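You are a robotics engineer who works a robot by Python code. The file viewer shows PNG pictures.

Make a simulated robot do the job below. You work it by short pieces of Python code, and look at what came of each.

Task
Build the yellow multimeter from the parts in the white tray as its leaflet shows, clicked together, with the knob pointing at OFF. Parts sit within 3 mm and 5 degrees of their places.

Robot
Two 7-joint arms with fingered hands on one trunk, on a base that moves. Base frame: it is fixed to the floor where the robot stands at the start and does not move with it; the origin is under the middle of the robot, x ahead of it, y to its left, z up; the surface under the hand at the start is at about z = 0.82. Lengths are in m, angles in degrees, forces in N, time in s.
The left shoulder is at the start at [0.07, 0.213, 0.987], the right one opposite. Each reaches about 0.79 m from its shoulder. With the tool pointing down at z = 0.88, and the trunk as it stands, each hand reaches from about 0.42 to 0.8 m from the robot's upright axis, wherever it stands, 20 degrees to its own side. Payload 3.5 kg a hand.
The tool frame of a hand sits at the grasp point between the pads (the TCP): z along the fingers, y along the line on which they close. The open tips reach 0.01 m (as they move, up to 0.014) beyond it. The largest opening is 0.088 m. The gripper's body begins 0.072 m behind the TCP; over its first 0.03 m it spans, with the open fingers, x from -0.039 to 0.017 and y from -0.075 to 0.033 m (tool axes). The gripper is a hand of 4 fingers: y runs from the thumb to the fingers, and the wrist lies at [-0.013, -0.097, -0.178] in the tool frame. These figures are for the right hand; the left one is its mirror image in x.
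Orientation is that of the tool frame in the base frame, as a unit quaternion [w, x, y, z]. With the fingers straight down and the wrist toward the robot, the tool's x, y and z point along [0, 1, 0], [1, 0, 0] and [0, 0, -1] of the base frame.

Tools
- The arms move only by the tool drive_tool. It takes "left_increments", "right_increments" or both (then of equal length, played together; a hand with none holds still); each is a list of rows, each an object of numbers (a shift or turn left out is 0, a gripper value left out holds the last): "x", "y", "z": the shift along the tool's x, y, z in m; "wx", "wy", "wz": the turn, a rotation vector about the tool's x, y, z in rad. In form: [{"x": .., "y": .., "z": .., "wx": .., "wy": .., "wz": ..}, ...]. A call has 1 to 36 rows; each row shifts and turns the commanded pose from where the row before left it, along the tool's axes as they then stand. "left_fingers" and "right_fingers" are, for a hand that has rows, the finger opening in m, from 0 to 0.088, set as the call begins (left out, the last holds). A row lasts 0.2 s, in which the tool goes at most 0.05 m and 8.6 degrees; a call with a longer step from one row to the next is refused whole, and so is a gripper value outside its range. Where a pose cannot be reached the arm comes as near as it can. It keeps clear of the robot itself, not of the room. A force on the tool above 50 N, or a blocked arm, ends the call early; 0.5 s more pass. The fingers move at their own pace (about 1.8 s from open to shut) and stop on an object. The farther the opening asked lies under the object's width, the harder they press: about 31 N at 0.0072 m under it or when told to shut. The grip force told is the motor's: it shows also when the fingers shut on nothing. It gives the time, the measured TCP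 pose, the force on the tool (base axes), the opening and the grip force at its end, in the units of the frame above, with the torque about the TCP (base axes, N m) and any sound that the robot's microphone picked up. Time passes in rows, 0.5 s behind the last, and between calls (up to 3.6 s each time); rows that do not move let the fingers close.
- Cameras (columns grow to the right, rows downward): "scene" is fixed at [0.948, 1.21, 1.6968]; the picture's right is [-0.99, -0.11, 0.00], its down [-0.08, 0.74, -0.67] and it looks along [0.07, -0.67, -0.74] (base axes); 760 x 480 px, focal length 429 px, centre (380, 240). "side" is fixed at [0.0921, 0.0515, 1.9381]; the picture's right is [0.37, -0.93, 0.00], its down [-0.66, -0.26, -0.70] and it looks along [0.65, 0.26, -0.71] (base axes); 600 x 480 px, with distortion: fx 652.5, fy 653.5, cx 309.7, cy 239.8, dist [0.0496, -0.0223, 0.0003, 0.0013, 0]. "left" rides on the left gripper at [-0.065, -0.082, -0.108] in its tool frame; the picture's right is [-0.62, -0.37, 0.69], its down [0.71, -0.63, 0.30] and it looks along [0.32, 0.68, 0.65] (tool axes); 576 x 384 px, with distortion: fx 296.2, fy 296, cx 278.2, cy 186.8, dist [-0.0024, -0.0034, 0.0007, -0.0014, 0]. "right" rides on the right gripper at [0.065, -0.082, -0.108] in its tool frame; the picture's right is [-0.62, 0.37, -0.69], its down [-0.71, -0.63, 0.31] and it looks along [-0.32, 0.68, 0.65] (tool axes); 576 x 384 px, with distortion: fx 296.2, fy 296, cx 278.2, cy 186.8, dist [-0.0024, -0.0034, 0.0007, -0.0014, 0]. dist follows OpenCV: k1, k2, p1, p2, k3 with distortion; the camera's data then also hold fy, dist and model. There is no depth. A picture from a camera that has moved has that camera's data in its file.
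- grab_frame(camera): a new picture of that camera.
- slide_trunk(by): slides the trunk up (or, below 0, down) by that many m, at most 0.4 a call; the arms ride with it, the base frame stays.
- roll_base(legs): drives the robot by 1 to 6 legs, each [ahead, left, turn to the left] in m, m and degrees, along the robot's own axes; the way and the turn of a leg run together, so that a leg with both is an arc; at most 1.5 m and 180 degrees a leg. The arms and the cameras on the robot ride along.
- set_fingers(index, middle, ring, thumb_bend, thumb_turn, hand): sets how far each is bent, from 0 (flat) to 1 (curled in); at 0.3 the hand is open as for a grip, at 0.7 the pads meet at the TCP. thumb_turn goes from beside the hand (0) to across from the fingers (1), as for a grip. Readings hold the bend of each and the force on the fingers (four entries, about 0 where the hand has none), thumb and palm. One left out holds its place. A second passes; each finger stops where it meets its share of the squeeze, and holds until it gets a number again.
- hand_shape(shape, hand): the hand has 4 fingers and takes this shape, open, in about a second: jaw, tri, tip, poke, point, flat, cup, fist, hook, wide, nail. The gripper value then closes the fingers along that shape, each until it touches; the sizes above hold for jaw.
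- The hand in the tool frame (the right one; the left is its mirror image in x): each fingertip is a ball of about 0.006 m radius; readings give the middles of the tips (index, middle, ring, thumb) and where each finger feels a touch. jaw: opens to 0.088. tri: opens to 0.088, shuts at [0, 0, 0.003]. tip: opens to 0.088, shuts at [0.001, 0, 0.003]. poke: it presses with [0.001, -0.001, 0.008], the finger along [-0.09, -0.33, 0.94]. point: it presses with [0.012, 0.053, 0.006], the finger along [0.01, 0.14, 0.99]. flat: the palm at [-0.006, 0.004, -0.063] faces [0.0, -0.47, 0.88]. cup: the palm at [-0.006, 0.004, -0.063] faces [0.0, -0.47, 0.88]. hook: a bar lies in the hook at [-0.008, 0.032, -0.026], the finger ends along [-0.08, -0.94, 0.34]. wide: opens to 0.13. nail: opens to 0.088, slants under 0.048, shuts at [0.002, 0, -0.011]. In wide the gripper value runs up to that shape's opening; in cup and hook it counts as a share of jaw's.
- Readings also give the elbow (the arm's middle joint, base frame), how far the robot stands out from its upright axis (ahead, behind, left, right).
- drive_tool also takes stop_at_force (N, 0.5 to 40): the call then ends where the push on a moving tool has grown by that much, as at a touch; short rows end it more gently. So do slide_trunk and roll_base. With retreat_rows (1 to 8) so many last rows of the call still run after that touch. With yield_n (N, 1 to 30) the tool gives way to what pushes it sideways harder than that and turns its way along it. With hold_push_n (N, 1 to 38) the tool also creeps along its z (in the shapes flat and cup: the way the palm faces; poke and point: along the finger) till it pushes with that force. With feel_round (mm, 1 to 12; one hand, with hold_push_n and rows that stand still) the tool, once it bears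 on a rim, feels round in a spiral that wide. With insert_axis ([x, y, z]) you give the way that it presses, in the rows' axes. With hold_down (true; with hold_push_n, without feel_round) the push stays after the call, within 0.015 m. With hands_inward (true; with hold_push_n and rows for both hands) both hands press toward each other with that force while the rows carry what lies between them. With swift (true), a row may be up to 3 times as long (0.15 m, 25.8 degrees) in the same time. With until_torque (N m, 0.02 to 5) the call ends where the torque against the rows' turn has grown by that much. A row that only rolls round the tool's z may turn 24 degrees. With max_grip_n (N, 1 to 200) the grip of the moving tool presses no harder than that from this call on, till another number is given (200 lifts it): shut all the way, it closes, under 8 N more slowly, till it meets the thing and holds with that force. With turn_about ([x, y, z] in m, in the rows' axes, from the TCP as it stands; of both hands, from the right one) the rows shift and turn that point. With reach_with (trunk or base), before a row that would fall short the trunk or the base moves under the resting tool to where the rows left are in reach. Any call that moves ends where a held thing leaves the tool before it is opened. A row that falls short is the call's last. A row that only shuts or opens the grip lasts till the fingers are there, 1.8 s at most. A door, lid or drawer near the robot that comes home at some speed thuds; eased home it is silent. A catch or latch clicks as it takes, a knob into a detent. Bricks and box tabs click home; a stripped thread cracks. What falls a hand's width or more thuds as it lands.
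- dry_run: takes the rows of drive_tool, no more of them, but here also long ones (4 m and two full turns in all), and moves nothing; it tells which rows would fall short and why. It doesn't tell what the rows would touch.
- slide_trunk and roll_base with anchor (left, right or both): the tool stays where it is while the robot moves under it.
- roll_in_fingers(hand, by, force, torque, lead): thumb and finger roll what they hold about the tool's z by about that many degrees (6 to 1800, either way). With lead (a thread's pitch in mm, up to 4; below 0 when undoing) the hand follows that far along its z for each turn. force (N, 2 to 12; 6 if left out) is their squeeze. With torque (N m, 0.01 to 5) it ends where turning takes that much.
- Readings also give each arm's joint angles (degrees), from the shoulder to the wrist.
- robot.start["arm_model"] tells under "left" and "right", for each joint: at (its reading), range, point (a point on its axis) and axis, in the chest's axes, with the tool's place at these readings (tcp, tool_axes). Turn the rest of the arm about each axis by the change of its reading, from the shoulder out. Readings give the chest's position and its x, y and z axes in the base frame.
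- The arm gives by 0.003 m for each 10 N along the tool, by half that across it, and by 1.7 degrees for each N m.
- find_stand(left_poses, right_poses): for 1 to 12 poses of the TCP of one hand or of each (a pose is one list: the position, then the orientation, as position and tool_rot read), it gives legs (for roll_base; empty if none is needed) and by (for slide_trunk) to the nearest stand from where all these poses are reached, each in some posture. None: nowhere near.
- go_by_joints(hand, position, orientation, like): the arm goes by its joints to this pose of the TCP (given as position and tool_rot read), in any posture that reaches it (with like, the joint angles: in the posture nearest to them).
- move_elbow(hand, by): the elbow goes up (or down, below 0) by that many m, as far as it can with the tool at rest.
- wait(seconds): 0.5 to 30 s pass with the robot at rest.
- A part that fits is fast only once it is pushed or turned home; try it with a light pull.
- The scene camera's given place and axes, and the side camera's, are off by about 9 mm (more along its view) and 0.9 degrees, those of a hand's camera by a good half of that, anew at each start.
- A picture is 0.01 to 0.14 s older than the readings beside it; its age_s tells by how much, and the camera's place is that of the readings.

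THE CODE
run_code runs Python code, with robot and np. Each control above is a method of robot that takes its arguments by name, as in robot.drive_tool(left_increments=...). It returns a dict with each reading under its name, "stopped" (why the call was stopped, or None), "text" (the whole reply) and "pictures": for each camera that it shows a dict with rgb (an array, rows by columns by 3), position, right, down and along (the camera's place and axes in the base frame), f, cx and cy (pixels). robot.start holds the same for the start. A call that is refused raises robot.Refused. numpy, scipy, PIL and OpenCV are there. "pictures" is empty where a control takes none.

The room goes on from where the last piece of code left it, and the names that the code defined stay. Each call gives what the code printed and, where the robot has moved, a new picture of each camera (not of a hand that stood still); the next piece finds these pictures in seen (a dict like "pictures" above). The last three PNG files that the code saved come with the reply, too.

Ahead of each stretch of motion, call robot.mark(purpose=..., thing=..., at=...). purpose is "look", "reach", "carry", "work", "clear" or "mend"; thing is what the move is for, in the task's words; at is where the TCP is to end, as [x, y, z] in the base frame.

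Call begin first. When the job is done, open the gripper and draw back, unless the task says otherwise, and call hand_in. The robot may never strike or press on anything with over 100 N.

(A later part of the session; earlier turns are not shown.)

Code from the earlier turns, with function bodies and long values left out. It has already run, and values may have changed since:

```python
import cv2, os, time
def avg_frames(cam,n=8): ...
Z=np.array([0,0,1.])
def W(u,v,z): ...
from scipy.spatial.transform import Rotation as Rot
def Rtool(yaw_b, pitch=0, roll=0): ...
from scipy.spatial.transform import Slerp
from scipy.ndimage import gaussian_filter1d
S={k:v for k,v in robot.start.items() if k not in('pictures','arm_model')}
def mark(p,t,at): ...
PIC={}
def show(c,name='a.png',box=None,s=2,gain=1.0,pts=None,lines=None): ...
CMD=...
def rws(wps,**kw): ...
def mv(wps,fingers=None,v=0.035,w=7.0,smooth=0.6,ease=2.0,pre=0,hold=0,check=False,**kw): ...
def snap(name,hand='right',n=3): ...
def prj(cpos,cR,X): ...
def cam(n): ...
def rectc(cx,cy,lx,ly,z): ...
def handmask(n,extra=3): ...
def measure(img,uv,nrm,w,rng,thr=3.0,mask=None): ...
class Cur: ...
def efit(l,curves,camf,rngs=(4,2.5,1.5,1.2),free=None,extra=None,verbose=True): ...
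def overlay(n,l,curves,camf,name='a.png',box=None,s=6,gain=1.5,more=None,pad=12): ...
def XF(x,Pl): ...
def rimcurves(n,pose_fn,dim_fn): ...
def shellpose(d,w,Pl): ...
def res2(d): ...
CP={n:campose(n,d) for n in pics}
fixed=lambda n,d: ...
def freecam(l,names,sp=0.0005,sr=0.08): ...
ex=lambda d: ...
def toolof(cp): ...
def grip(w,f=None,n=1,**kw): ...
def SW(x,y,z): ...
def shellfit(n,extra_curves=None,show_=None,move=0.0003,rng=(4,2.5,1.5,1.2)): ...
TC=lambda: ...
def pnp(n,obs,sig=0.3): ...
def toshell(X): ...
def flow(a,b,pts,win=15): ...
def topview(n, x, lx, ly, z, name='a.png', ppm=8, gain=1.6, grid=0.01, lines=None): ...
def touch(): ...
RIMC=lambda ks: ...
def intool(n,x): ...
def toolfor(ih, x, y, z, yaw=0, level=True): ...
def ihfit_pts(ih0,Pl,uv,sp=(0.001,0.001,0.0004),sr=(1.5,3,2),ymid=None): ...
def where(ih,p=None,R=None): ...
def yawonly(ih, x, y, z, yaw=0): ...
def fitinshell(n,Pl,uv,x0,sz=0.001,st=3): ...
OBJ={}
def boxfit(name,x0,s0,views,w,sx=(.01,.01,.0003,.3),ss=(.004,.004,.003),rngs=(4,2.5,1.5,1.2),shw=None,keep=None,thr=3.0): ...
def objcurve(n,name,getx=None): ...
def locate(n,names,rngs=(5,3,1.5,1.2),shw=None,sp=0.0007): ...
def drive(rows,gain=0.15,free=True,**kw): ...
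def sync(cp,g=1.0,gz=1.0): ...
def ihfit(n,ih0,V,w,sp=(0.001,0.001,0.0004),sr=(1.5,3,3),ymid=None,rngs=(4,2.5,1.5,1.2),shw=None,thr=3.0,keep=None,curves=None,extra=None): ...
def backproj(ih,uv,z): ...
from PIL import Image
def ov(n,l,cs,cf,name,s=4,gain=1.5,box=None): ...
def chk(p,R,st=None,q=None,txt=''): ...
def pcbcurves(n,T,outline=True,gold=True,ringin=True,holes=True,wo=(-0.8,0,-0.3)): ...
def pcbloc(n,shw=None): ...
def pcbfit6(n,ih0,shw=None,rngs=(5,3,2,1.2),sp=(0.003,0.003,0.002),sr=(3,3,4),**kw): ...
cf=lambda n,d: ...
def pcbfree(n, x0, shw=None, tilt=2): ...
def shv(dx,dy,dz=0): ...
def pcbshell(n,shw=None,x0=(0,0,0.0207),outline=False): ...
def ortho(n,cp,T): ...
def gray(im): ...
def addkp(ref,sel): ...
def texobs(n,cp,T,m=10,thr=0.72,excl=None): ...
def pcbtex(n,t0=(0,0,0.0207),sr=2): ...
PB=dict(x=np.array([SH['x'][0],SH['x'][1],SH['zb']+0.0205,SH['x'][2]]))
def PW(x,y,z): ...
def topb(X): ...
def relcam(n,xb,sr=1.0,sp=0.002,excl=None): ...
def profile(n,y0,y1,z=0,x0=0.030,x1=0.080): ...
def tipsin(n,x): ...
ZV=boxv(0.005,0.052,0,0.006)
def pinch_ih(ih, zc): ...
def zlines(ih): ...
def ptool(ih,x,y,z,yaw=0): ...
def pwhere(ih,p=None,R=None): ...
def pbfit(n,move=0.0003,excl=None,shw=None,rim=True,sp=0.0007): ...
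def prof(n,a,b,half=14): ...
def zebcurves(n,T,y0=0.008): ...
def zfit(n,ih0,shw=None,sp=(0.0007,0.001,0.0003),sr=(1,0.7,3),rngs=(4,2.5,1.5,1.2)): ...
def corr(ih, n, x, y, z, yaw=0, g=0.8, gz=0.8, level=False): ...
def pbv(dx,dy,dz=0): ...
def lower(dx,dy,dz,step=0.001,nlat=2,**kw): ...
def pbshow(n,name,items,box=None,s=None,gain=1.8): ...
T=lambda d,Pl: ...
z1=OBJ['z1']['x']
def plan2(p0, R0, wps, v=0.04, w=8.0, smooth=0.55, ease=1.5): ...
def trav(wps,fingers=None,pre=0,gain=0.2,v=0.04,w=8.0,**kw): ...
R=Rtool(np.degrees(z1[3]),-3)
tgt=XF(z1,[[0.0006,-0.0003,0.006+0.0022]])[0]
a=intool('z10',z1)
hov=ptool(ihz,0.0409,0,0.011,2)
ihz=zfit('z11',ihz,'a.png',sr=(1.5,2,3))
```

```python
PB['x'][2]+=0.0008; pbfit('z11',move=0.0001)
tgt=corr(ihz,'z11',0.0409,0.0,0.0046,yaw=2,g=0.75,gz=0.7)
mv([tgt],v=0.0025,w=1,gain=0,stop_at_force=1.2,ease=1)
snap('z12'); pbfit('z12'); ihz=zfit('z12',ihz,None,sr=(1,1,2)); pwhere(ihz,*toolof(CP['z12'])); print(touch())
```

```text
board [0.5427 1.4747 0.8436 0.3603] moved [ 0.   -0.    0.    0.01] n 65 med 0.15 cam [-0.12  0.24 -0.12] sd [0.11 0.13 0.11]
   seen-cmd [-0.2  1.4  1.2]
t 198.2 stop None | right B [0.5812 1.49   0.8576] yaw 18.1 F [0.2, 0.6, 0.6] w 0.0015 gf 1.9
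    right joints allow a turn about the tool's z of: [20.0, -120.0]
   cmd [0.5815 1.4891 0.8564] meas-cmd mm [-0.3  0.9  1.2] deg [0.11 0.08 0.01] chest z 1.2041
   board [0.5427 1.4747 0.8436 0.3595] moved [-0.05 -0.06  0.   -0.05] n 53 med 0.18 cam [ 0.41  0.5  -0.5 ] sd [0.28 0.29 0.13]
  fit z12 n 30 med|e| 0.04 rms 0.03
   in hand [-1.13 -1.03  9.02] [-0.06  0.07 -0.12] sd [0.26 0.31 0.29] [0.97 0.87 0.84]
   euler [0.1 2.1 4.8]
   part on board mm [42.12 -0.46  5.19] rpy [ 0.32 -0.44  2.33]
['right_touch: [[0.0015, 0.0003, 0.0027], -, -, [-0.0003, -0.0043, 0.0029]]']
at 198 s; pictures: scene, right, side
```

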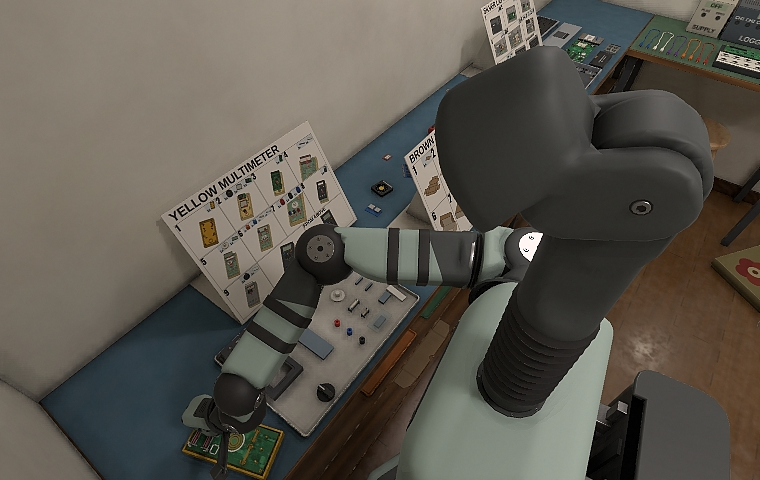

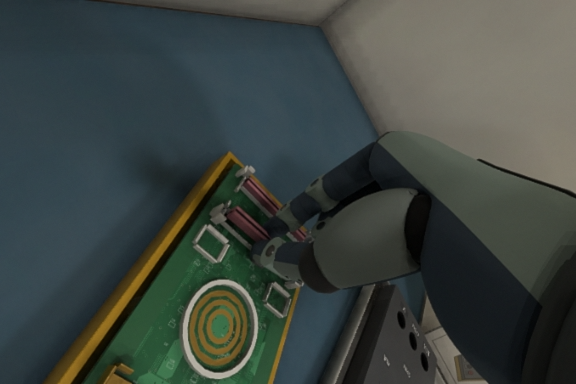

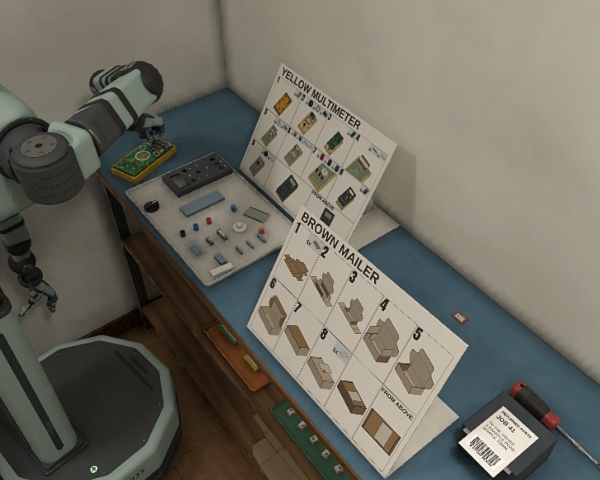

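```python
lower(-0.0012,0.0003,0.005,step=0.0007,nlat=2,stop_at_force=1.5); print(S['right_finger forces'],touch())
snap('z13'); pbfit('z13'); ihz=zfit('z13',ihz,'a.png',sr=(1,1,2)); pwhere(ihz,*toolof(CP['z13']));
```

```text
t 200.0 stop None | right B [0.5799 1.4887 0.8545] yaw 18.1 F [0.1, -0.2, 1.4] w 0.0015 gf 2.1
    right joints allow a turn about the tool's z of: [20.0, -120.0]
   cmd [0.5803 1.489  0.8514] meas-cmd mm [-0.4 -0.3  3.1] deg [0.11 0.08 0.01] chest z 1.2041
[3.0, 0.0, 0.0, 0.0, 2.1, 0.1] ['right_touch: [[0.0006, 0.002, 0.0056], -, -, [0.0004, -0.0037, 0.0032]]']
   board [0.5427 1.4746 0.8436 0.3602] moved [ 0.03 -0.04  0.    0.04] n 52 med 0.16 cam [-0.03  0.39 -0.46] sd [0.28 0.29 0.12]
  fit z13 n 28 med|e| 0.04 rms 0.32
   in hand [-1.09 -0.84  9.  ] [-0.21  0.27 -0.22] sd [0.29 0.31 0.29] [0.98 0.89 0.85]
   euler [0.4 1.9 5. ]
   part on board mm [40.49 -0.63  1.84] rpy [ 0.55 -0.68  2.5 ]
at 200 s; pictures: scene, right, side, a.png
```

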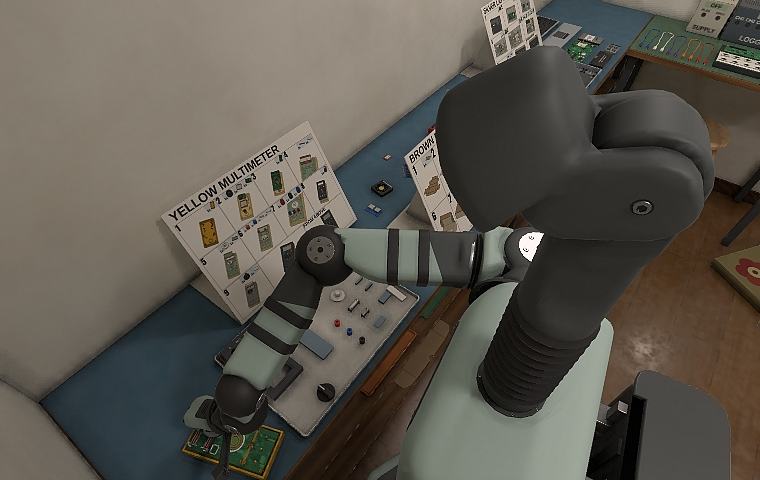

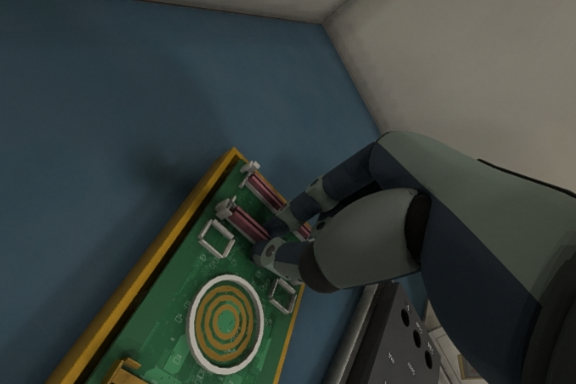

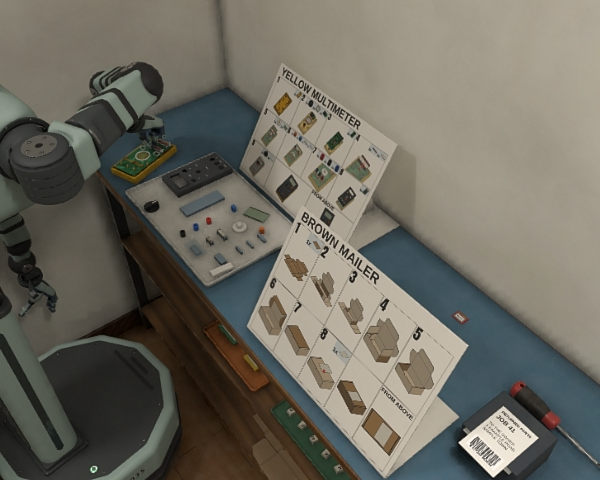

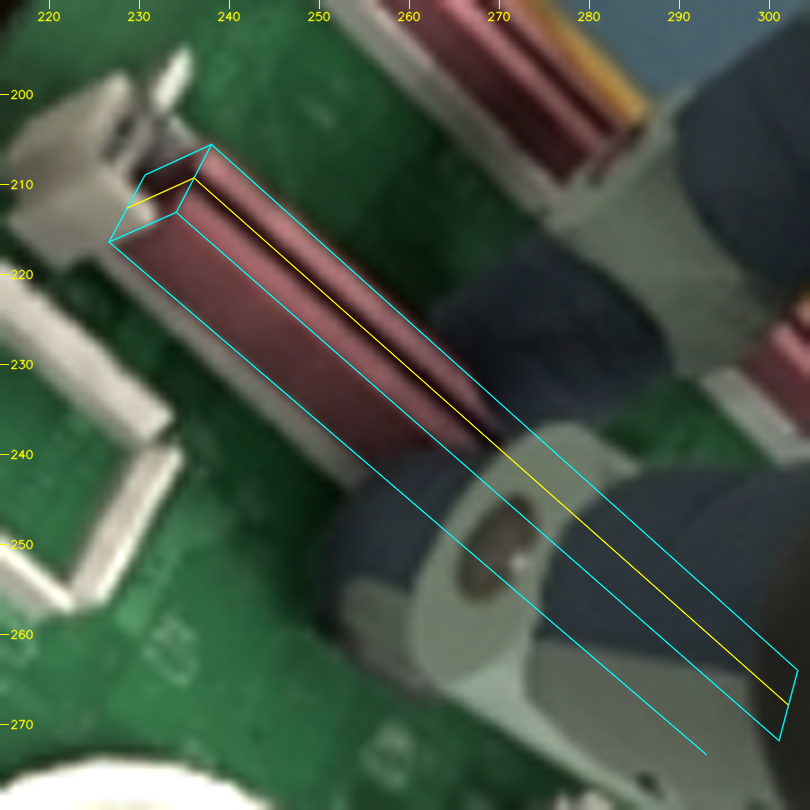

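```python
tgt=CMD['p']+Z*0.026
mark('clear','zebra strip',tgt)
drive([dict(z=-0.0008),dict(z=-0.0008),{}]+rws([(tgt-Z*0.0016,CMD['R'])],v=0.008),right_fingers=0.011,gain=0.4)
snap('z14'); pbfit('z14'); pbshow('z14','a.png',[ZV+[0.0669,0,0],ZV+[0.0409,0,0]])
```

```text
t 203.0 stop None | right B [0.5797 1.4896 0.8768] yaw 18.1 F [-1.0, 0.0, 0.4] w 0.0114 gf 0.1
    right joints allow a turn about the tool's z of: [20.0, -130.0]
   cmd [0.5802 1.4889 0.8774] meas-cmd mm [-0.5  0.7 -0.6] deg [0.11 0.08 0.01] chest z 1.2041
   board [0.5427 1.4748 0.8436 0.3622] moved [ 0.02  0.15 -0.    0.11] n 93 med 0.13 cam [-0.   -0.62  1.29] sd [0.28 0.29 0.1 ]
at 203 s; pictures: scene, right, side, a.png
```

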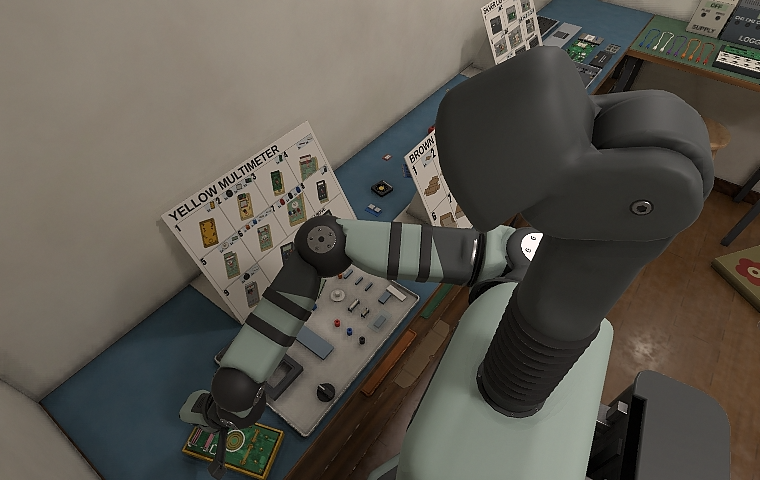

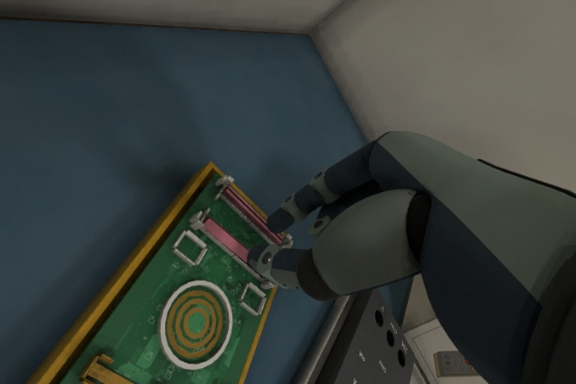

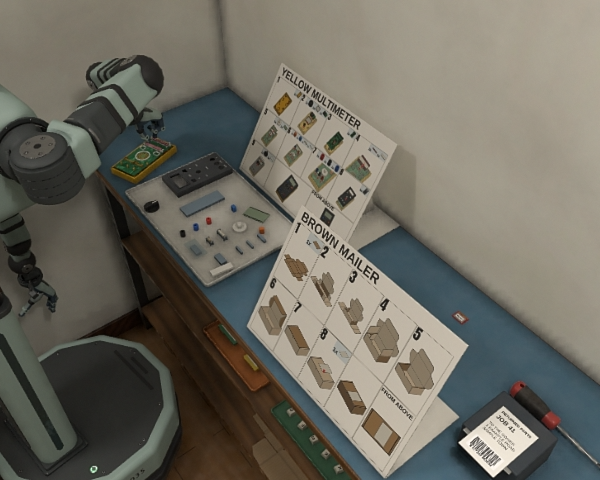

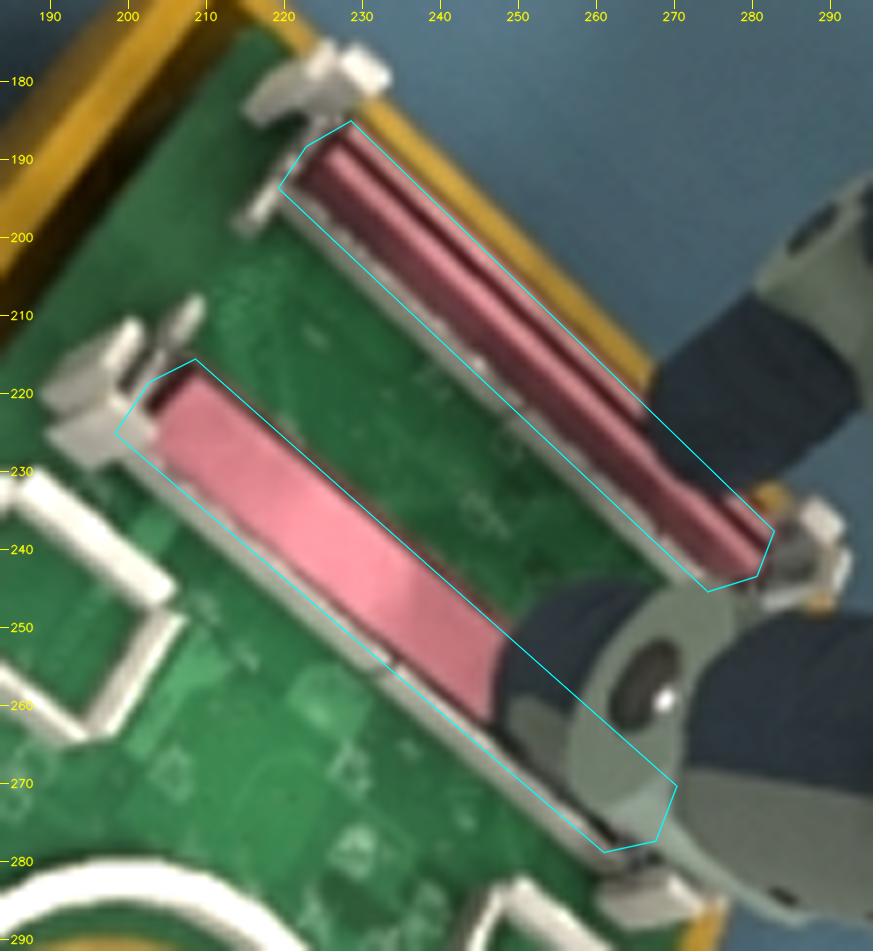

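```python
ti=np.array(S['right_fingertips'])[0]; print(S['right_fingertips'])
sync(CP['z14'],0.6,0.6)
R=CMD['R']; p=PW(0.0505,0,0.0125)-R@ti
mark('mend','zebra strip',p+pbv(-0.010,0))
mv([(p,R)],v=0.005,gain=0,stop_at_force=1.5)
snap('z15'); pbfit('z15'); tipsin('z15',PB['x']); pbshow('z15','a.png',[ZV+[0.0669,0,0],ZV+[0.0409,0,0]])
```

```text
[[0.001, 0.0115, 0.0037], [-0.0068, -0.0029, -0.0401], [-0.0202, -0.007, -0.0472], [0.0006, -0.0134, 0.002]]
   sync mm [ 0.63 -0.43  1.22] deg [0.05 0.06 0.02]
t 204.7 stop None | right B [0.5793 1.4873 0.8593] yaw 18.1 F [-0.7, 0.1, 0.0] w 0.0114 gf 0.1
    right joints allow a turn about the tool's z of: [20.0, -130.0]
   cmd [0.5792 1.4881 0.8593] meas-cmd mm [ 0.1 -0.7  0. ] deg [ 0.04  0.02 -0.  ] chest z 1.2041
   board [0.5429 1.4747 0.8436 0.3608] moved [ 0.14 -0.03 -0.   -0.08] n 52 med 0.16 cam [-0.64  0.31  0.59] sd [0.28 0.29 0.13]
   tips in part: index [50.9  0.1 13.3] thumb [25.9  0.8 13.9] []
at 205 s; pictures: scene, right, side, a.png
```

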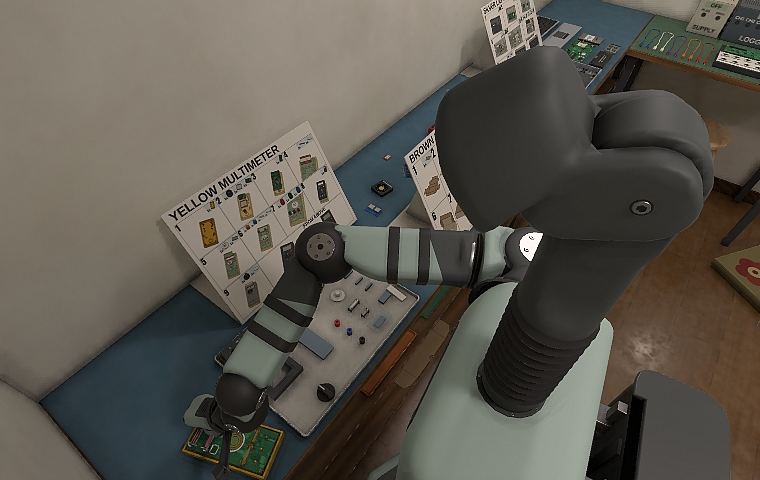

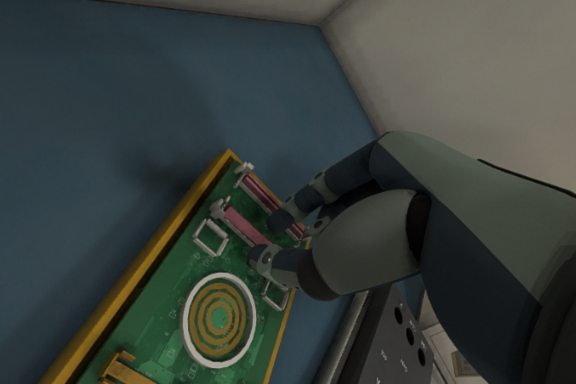

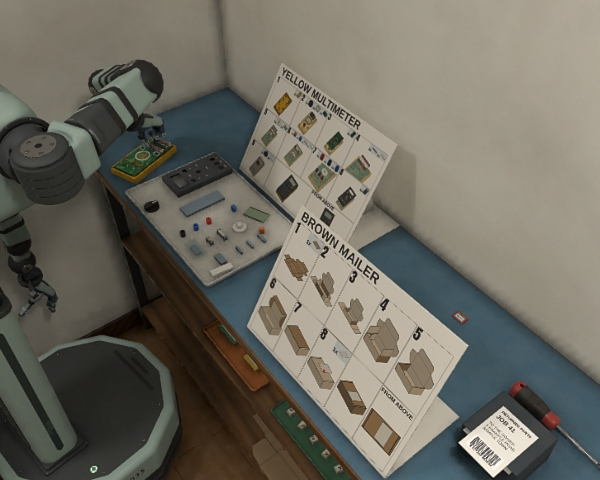

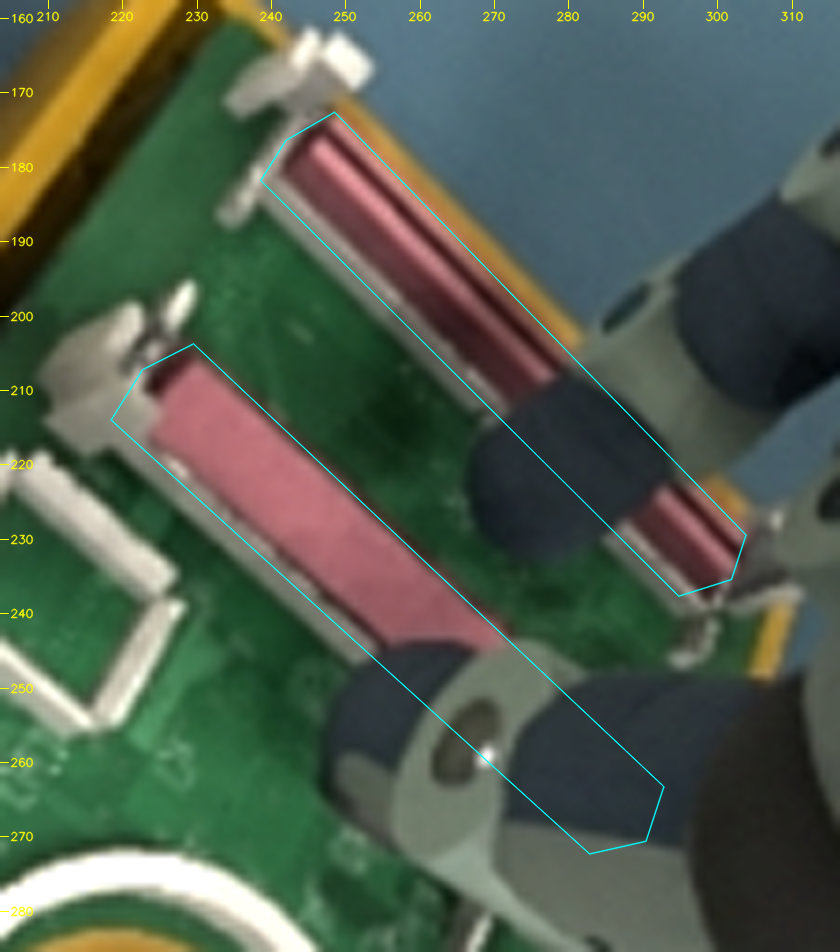

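```python
p0=CMD['p']; rows=plan2(p0,CMD['R'],[(p0+pbv(-0.003,0,-0.0011),CMD['R']),(p0+pbv(-0.0098,0,-0.0011),CMD['R'])],v=0.0016,ease=0.8)[0]
drive(rows,gain=0,stop_at_force=2.5)
snap('z16'); pbfit('z16'); tipsin('z16',PB['x']); pbshow('z16','a.png',[ZV+[0.0669,0,0],ZV+[0.0409,0,0]])
```

```text
t 206.6 stop None | right B [0.5712 1.4848 0.8592] yaw 18.1 F [-0.2, 0.5, 0.0] w 0.0112 gf 0.0
    right joints allow a turn about the tool's z of: [20.0, -130.0]
   cmd [0.57   1.4846 0.8582] meas-cmd mm [1.2 0.2 1. ] deg [ 0.04  0.02 -0.  ] chest z 1.2041
   board [0.5429 1.4748 0.8436 0.3619] moved [ 0.07  0.07 -0.    0.06] n 61 med 0.18 cam [-0.28 -0.22  0.89] sd [0.28 0.29 0.11]
   tips in part: index [41.5  0.1 13.3] thumb [16.5  0.8 14. ] []
at 207 s; pictures: scene, right, side, a.png
```

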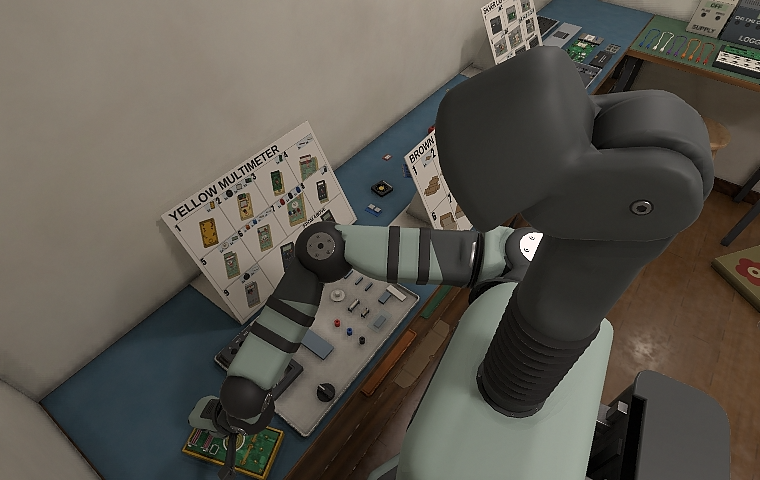

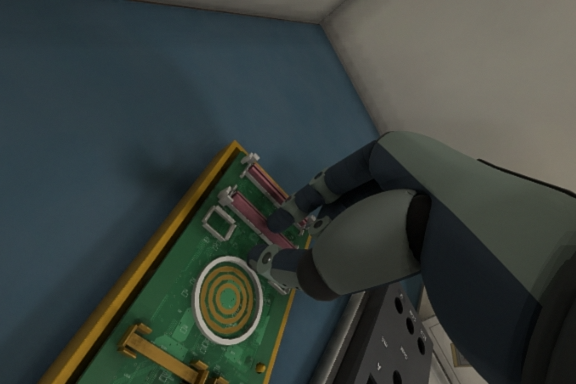

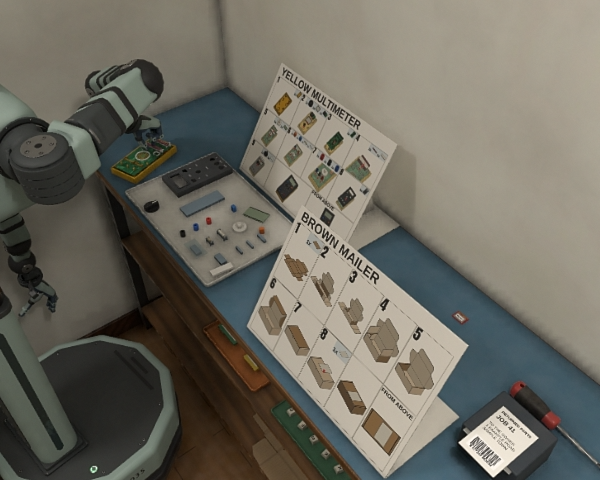

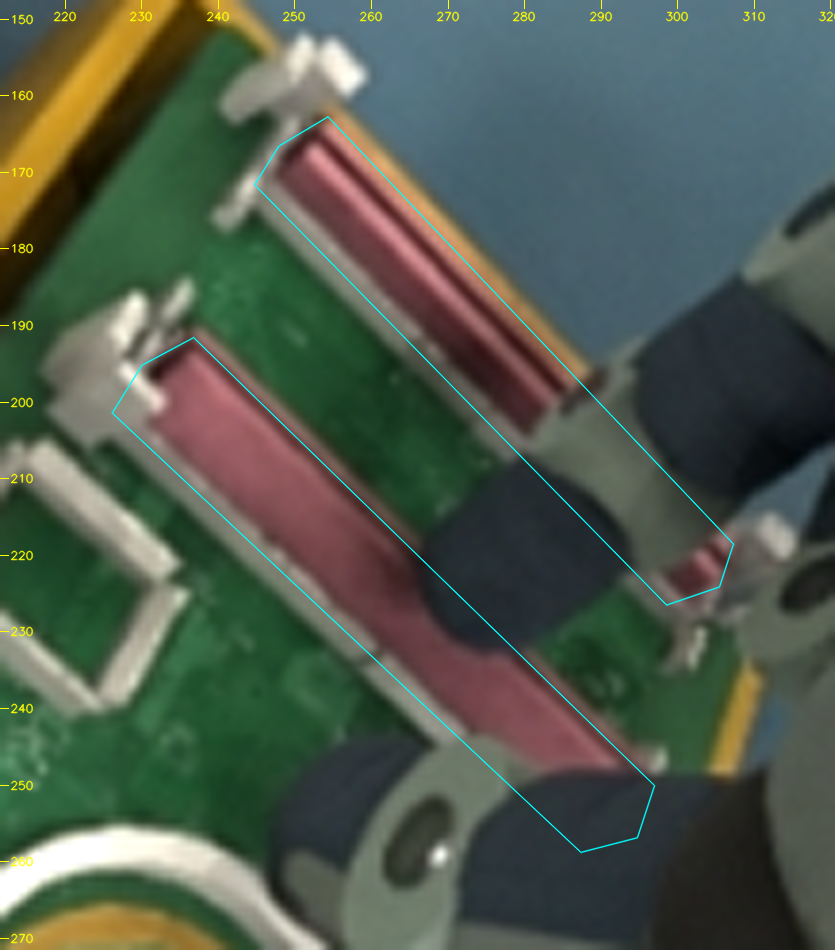

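```python
def xprof(n,y0,y1,z,x0,x1):
    p,R=cam(n); xs=np.arange(x0,x1,0.0001); ys=np.linspace(y0,y1,15); xx,yy=np.meshgrid(xs,ys,indexing='ij')
    uv=prj(p,R,XF(PB['x'],np.stack([xx,yy,0*xx+z],-1).reshape(-1,3))).reshape(*xx.shape,2).astype(np.float32)
    return xs,cv2.remap(np.asarray(PIC[n]['rgb']).astype(np.float32),uv[...,0],uv[...,1],cv2.INTER_CUBIC).mean(1),topb(p)
out=np.full((420,1500,3),255,np.uint8)
for k,n in enumerate(['z14','z15','z16']):
    xs,p,cp_=xprof(n,0.010,0.020,0.006,0.030,0.050); print(n,(cp_*1e3).round(0),'slope %.2f'%((0.042-cp_[0])/(cp_[2]-0.006)))
    for j,col in enumerate([(255,0,0),(0,160,0),(0,0,255)]):
        cv2.polylines(out,[np.stack([(xs-0.030)*24000+500*k,405-p[:,j]*2.6],1).astype(np.int32)],False,col,1,cv2.LINE_AA)
    for x in range(30,50,2): cv2.putText(out,str(x),(int((x-30)*24+500*k)-7,417),0,0.35,(0,0,0),1); cv2.line(out,((x-30)*24+500*k,400),((x-30)*24+500*k,406),(0,0,0))
Image.fromarray(out).save('a.png')
c=avg_frames('side',8); show(c,'b.png',(135,125,180,165),20,1.6)
c=avg_frames('scene',8); show(c,'c.png',(180,415,225,460),18,1.8)
```

```text
z14 [-48.  70. 140.] slope 0.67
z15 [-49.  70. 122.] slope 0.79
z16 [-58.  70. 122.] slope 0.87
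at 207 s; pictures: a.png, b.png, c.png
```

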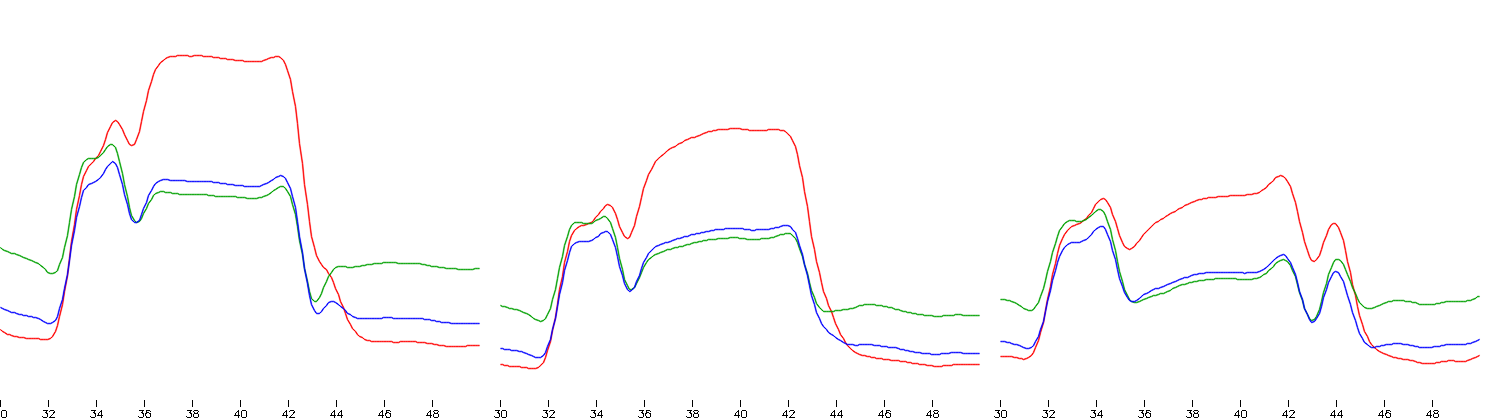

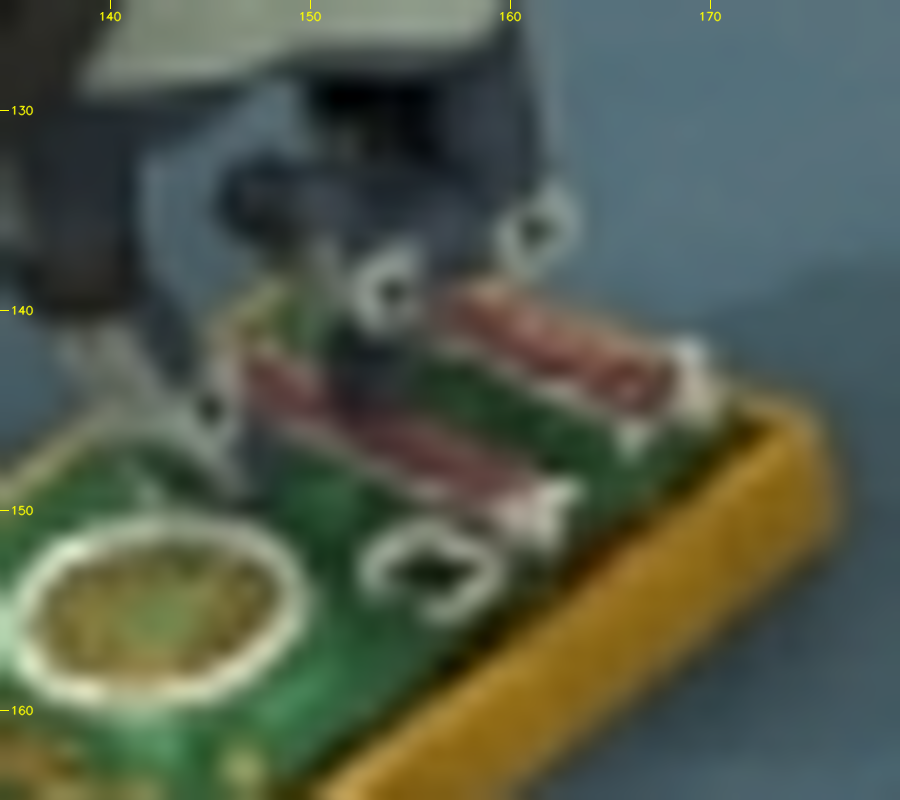

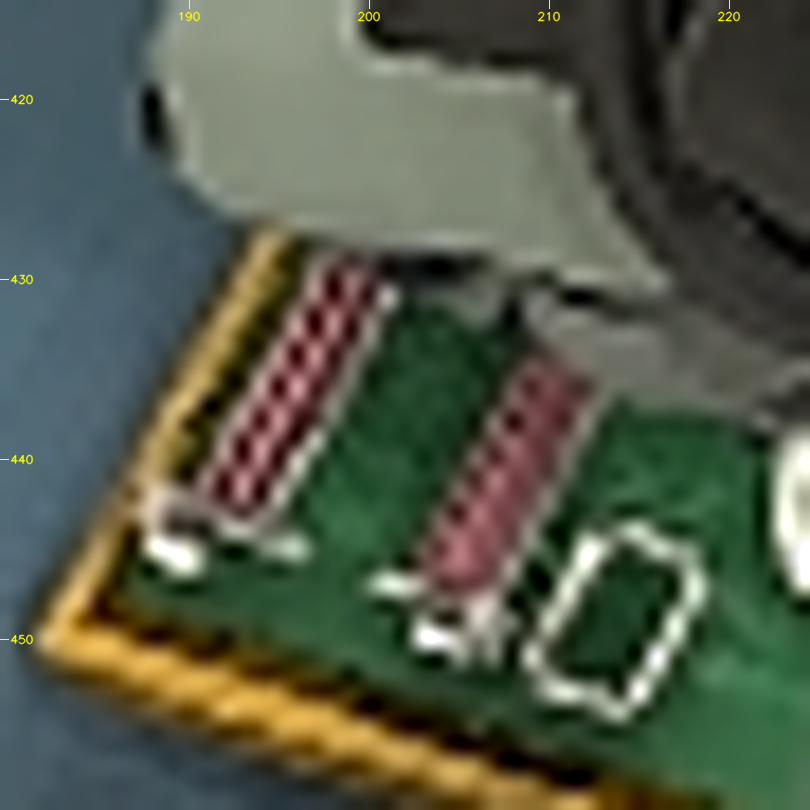

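```python
lower(-0.0008,0,0.004,step=0.0008,nlat=2,stop_at_force=2.0)
snap('z17'); pbfit('z17'); tipsin('z17',PB['x']); pbshow('z17','a.png',[ZV+[0.0669,0,0],ZV+[0.0409,0,0]])
```

```text
t 208.0 stop stopped in row 3 (right hand): the force on the tool changed by as much as was asked; the commanded pose now lies on the row's line, as far along as the tool got | right B [0.5691 1.4839 0.8596] yaw 18.1 F [0.7, 0.1, 0.5] w 0.0113 gf 0.0
    right joints allow a turn about the tool's z of: [20.0, -130.0] | stopped in row 3 (right hand): the force on the tool changed by as much as was asked; the commanded pose now lies on the row's line, as far along as the tool got
   cmd [0.5693 1.4843 0.8596] meas-cmd mm [-0.1 -0.4  0. ] deg [ 0.04  0.02 -0.  ] chest z 1.204
   board [0.5429 1.4748 0.8436 0.3622] moved [-0.02  0.01 -0.    0.02] n 60 med 0.18 cam [0.23 0.11 0.47] sd [0.28 0.29 0.11]
   tips in part: index [41.3  0.1 12.1] thumb [15.6  0.6 13.6] ['right_touch: [[0.001, 0.0138, 0.0104], -, -, -]']
at 208 s; pictures: scene, side, a.png
```

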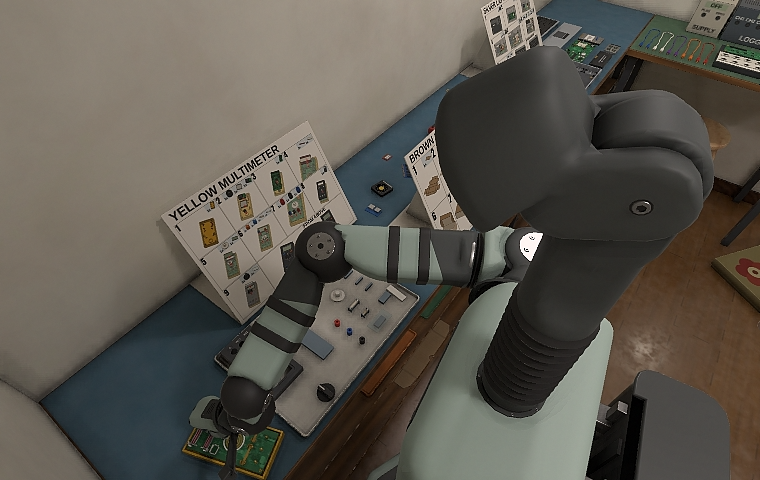

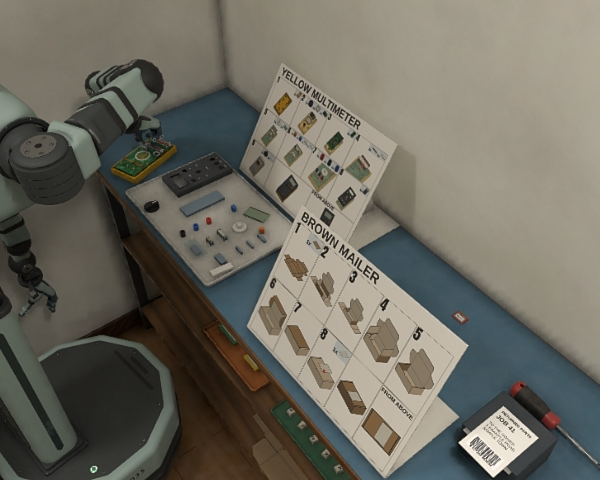

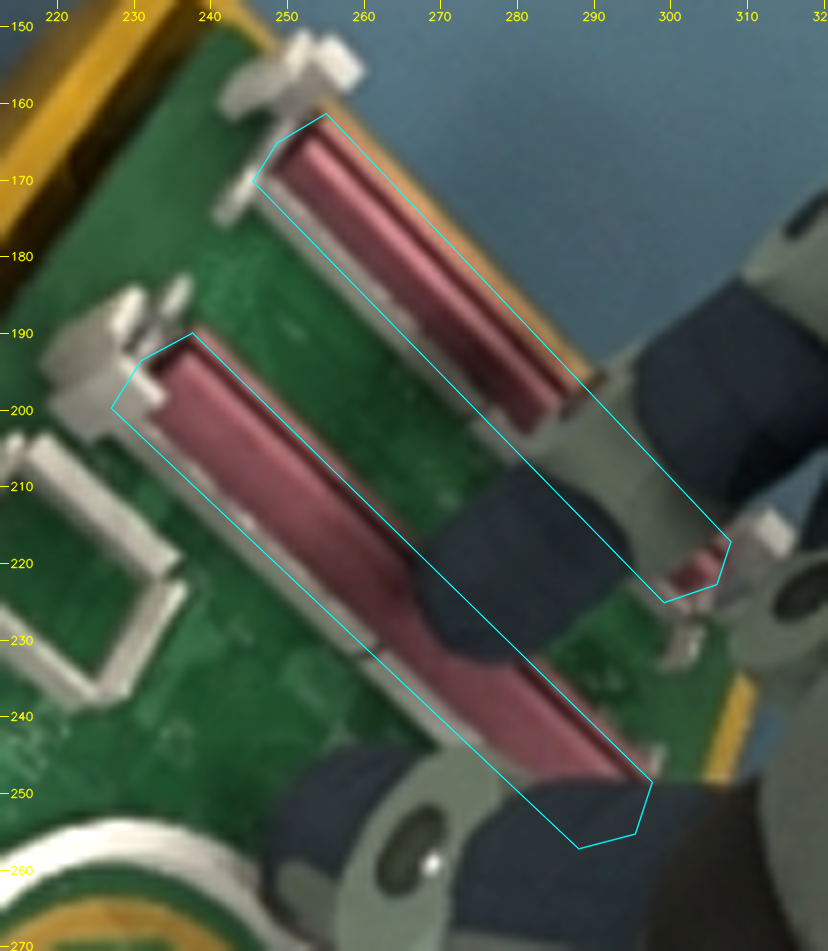

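```python
p0=CMD['p']; rows=plan2(p0,CMD['R'],[(p0+pbv(-0.0028,0,-0.0006),CMD['R'],0.001),(p0+pbv(-0.003,0,0.004),CMD['R'],0.002),(p0+pbv(-0.003,0,0.020),CMD['R'],0.008)],ease=0.8)[0]
mark('clear','zebra strip',p0+pbv(-0.003,0,0.020))
drive(rows,gain=0.3)
snap('z18'); pbfit('z18'); pbshow('z18','a.png',[ZV+[0.0669,0,0],ZV+[0.0409,0,0]])
def plotprof(items,name='b.png'):
    out=np.full((420,500*len(items),3),255,np.uint8)
    for k,(n,y0,y1,z,x0) in enumerate(items):
        xs,p,cp_=xprof(n,y0,y1,z,x0,x0+0.020); print(n,(cp_*1e3).round(0),'slope %.2f'%((x0+0.012-cp_[0])/(cp_[2]-z)))
        for j,col in enumerate([(255,0,0),(0,160,0),(0,0,255)]):
            cv2.polylines(out,[np.stack([(xs-x0)*24000+500*k,405-p[:,j]*2.6],1).astype(np.int32)],False,col,1,cv2.LINE_AA)
        for x in range(0,20,2): cv2.putText(out,str(int(round(x+x0*1e3))),(x*24+500*k-7,417),0,0.35,(0,0,0),1); cv2.line(out,(x*24+500*k,400),(x*24+500*k,406),(0,0,0))
    Image.fromarray(out).save(name)
plotprof([('z18',0.010,0.020,0.006,0.030),('z18',0.010,0.020,0.006,0.056)])
```

```text
t 210.3 stop None | right B [0.5678 1.4839 0.8789] yaw 18.0 F [0.7, -0.4, -0.1] w 0.0138 gf 0.0
    right joints allow a turn about the tool's z of: [20.0, -130.0]
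   cmd [0.5665 1.4833 0.8796] meas-cmd mm [ 1.3  0.6 -0.7] deg [ 0.15 -0.02 -0.16] chest z 1.2041
   board [0.5429 1.4749 0.8436 0.3607] moved [ 0.03  0.04 -0.   -0.09] n 75 med 0.15 cam [-0.07 -0.05  0.72] sd [0.28 0.29 0.11]
z18 [-62.  70. 141.] slope 0.77
z18 [-62.  70. 141.] slope 0.96
at 210 s; pictures: scene, right, side, a.png, b.png
```

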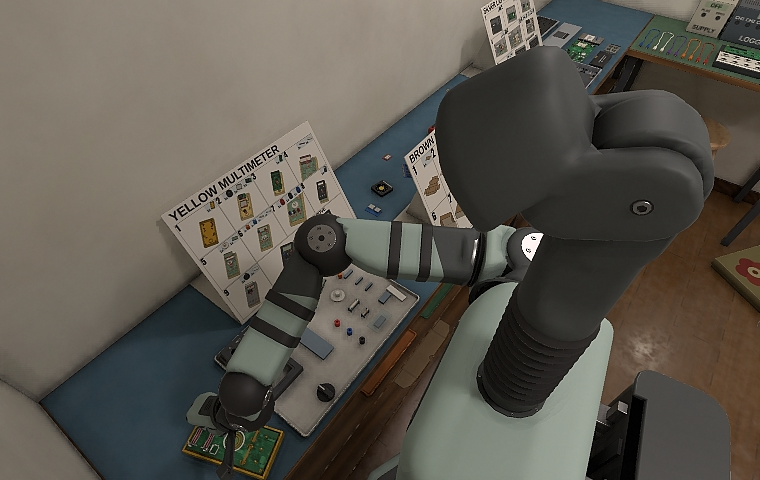

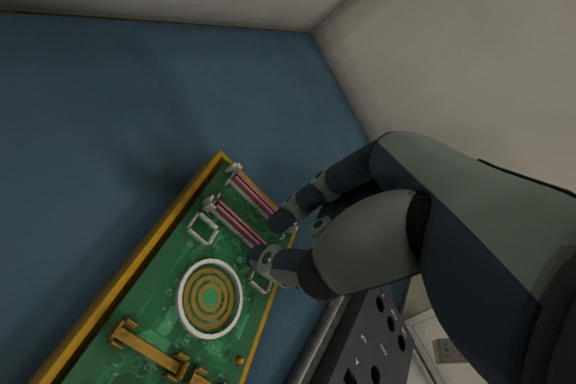

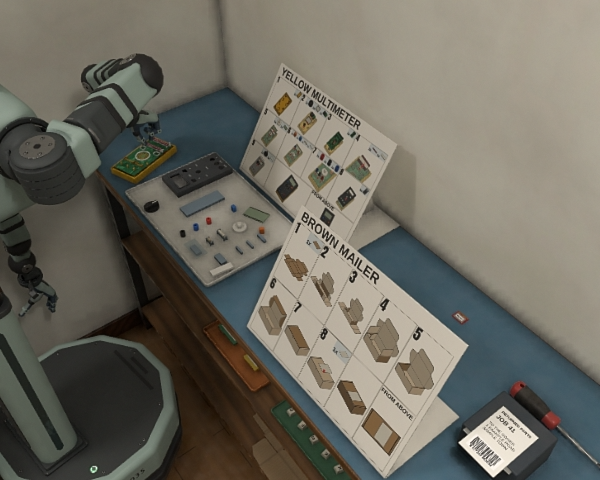

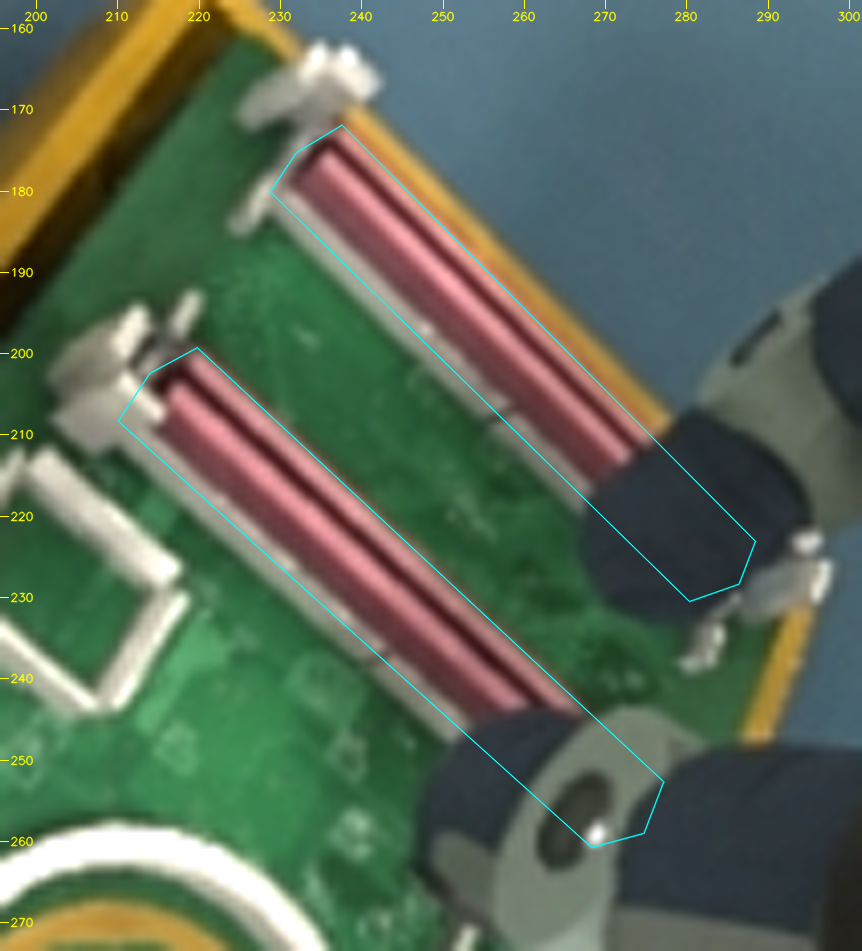

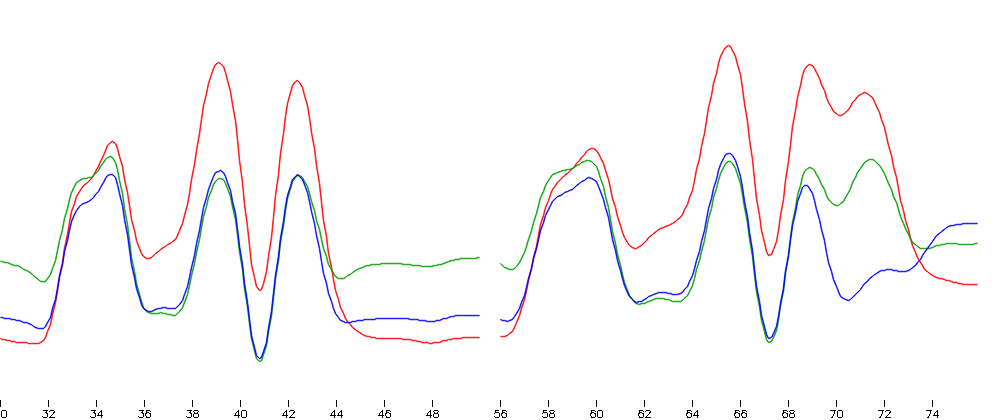

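```python
df=OBJ['dif']['x']; yd=np.degrees(df[3])-90
mark('reach','diffuser',W(df[0],df[1],0.8345))
trav([(W(0.555,1.36,0.888),Rtool(12,-2)),(W(0.503,1.05,0.875),Rtool(yd+2,-1)),(W(df[0],df[1],0.852),Rtool(yd,-1),0.02)],fingers=0.061)
print(S['right_fingertips'],S['right_joint angles'])
snap('d1'); locate('d1',['dif','risW','risN','lcd'],shw='a.png'); tipsin('d1',df);
```

```text
NOT MOVED: right hand would fall short: row 11 (row 11: joint 4 at its end (1 is at the shoulder); short by 0.01 m and 1.0 degrees; another posture of the arm reaches the last pose; with reach_with the robot looks for a place from which the rows are in reach)
right fingertips at the last pose, as now bent (base frame): [[0.956, 0.607, 0.848], [0.94, 0.609, 0.891], [0.929, 0.6, 0.898], [0.937, 0.62, 0.849]]
[[0.0011, 0.0095, 0.0031], [-0.0068, -0.0029, -0.0401], [-0.0202, -0.007, -0.0472], [0.0006, -0.0134, 0.002]] [95.6, -16.9, 64.3, 83.5, 64.0, 31.4, 1.8]
numpy/_core/fromnumeric.py:3860: RuntimeWarning: Mean of empty slice.
  return _methods._mean(a, axis=axis, dtype=dtype,
numpy/_core/_methods.py:144: RuntimeWarning: invalid value encountered in scalar divide
  ret = ret.dtype.type(ret / rcount)
numpy/_core/_methods.py:222: RuntimeWarning: Degrees of freedom <= 0 for slice
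  ret = _var(a, axis=axis, dtype=dtype, out=out, ddof=ddof,
numpy/_core/_methods.py:180: RuntimeWarning: invalid value encountered in divide
  arrmean = um.true_divide(arrmean, div, out=arrmean,
numpy/_core/_methods.py:214: RuntimeWarning: invalid value encountered in scalar divide
  ret = ret.dtype.type(ret / rcount)
  fit d1 n 0 med|e| nan rms nan
   located d1 [0. 0. 0.] sd [0.7 0.7 0.7]
Traceback (most recent call last):
  File "code139", line 6, in <module>
    snap('d1'); locate('d1',['dif','risW','risN','lcd'],shw='a.png'); tipsin('d1',df);
                ~~~~~~^^^^^^^^^^^^^^^^^^^^^^^^^^^^^^^^^^^^^^^^^^^^^^
  File "code66", line 12, in locate
    al=np.concatenate(L); lo=np.maximum(al.min(0)-10,0); hi=np.minimum(al.max(0)+10,[576,384]); show(PIC[n],shw,(*lo,*hi),min(9,1300/(hi-lo).max()),1.5,lines=L)
                                                                                                ~~~~^^^^^^^^^^^^^^^^^^^^^^^^^^^^^^^^^^^^^^^^^^^^^^^^^^^^^^^^^^^^
  File "code9", line 13, in show
    a=cv2.resize(a,None,fx=s,fy=s,interpolation=cv2.INTER_CUBIC)
cv2.error: OpenCV(4.12.0) /io/opencv/modules/imgproc/src/resize.cpp:4208: error: (-215:Assertion failed) !ssize.empty() in function 'resize'
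at 210 s; pictures: scene, side
```

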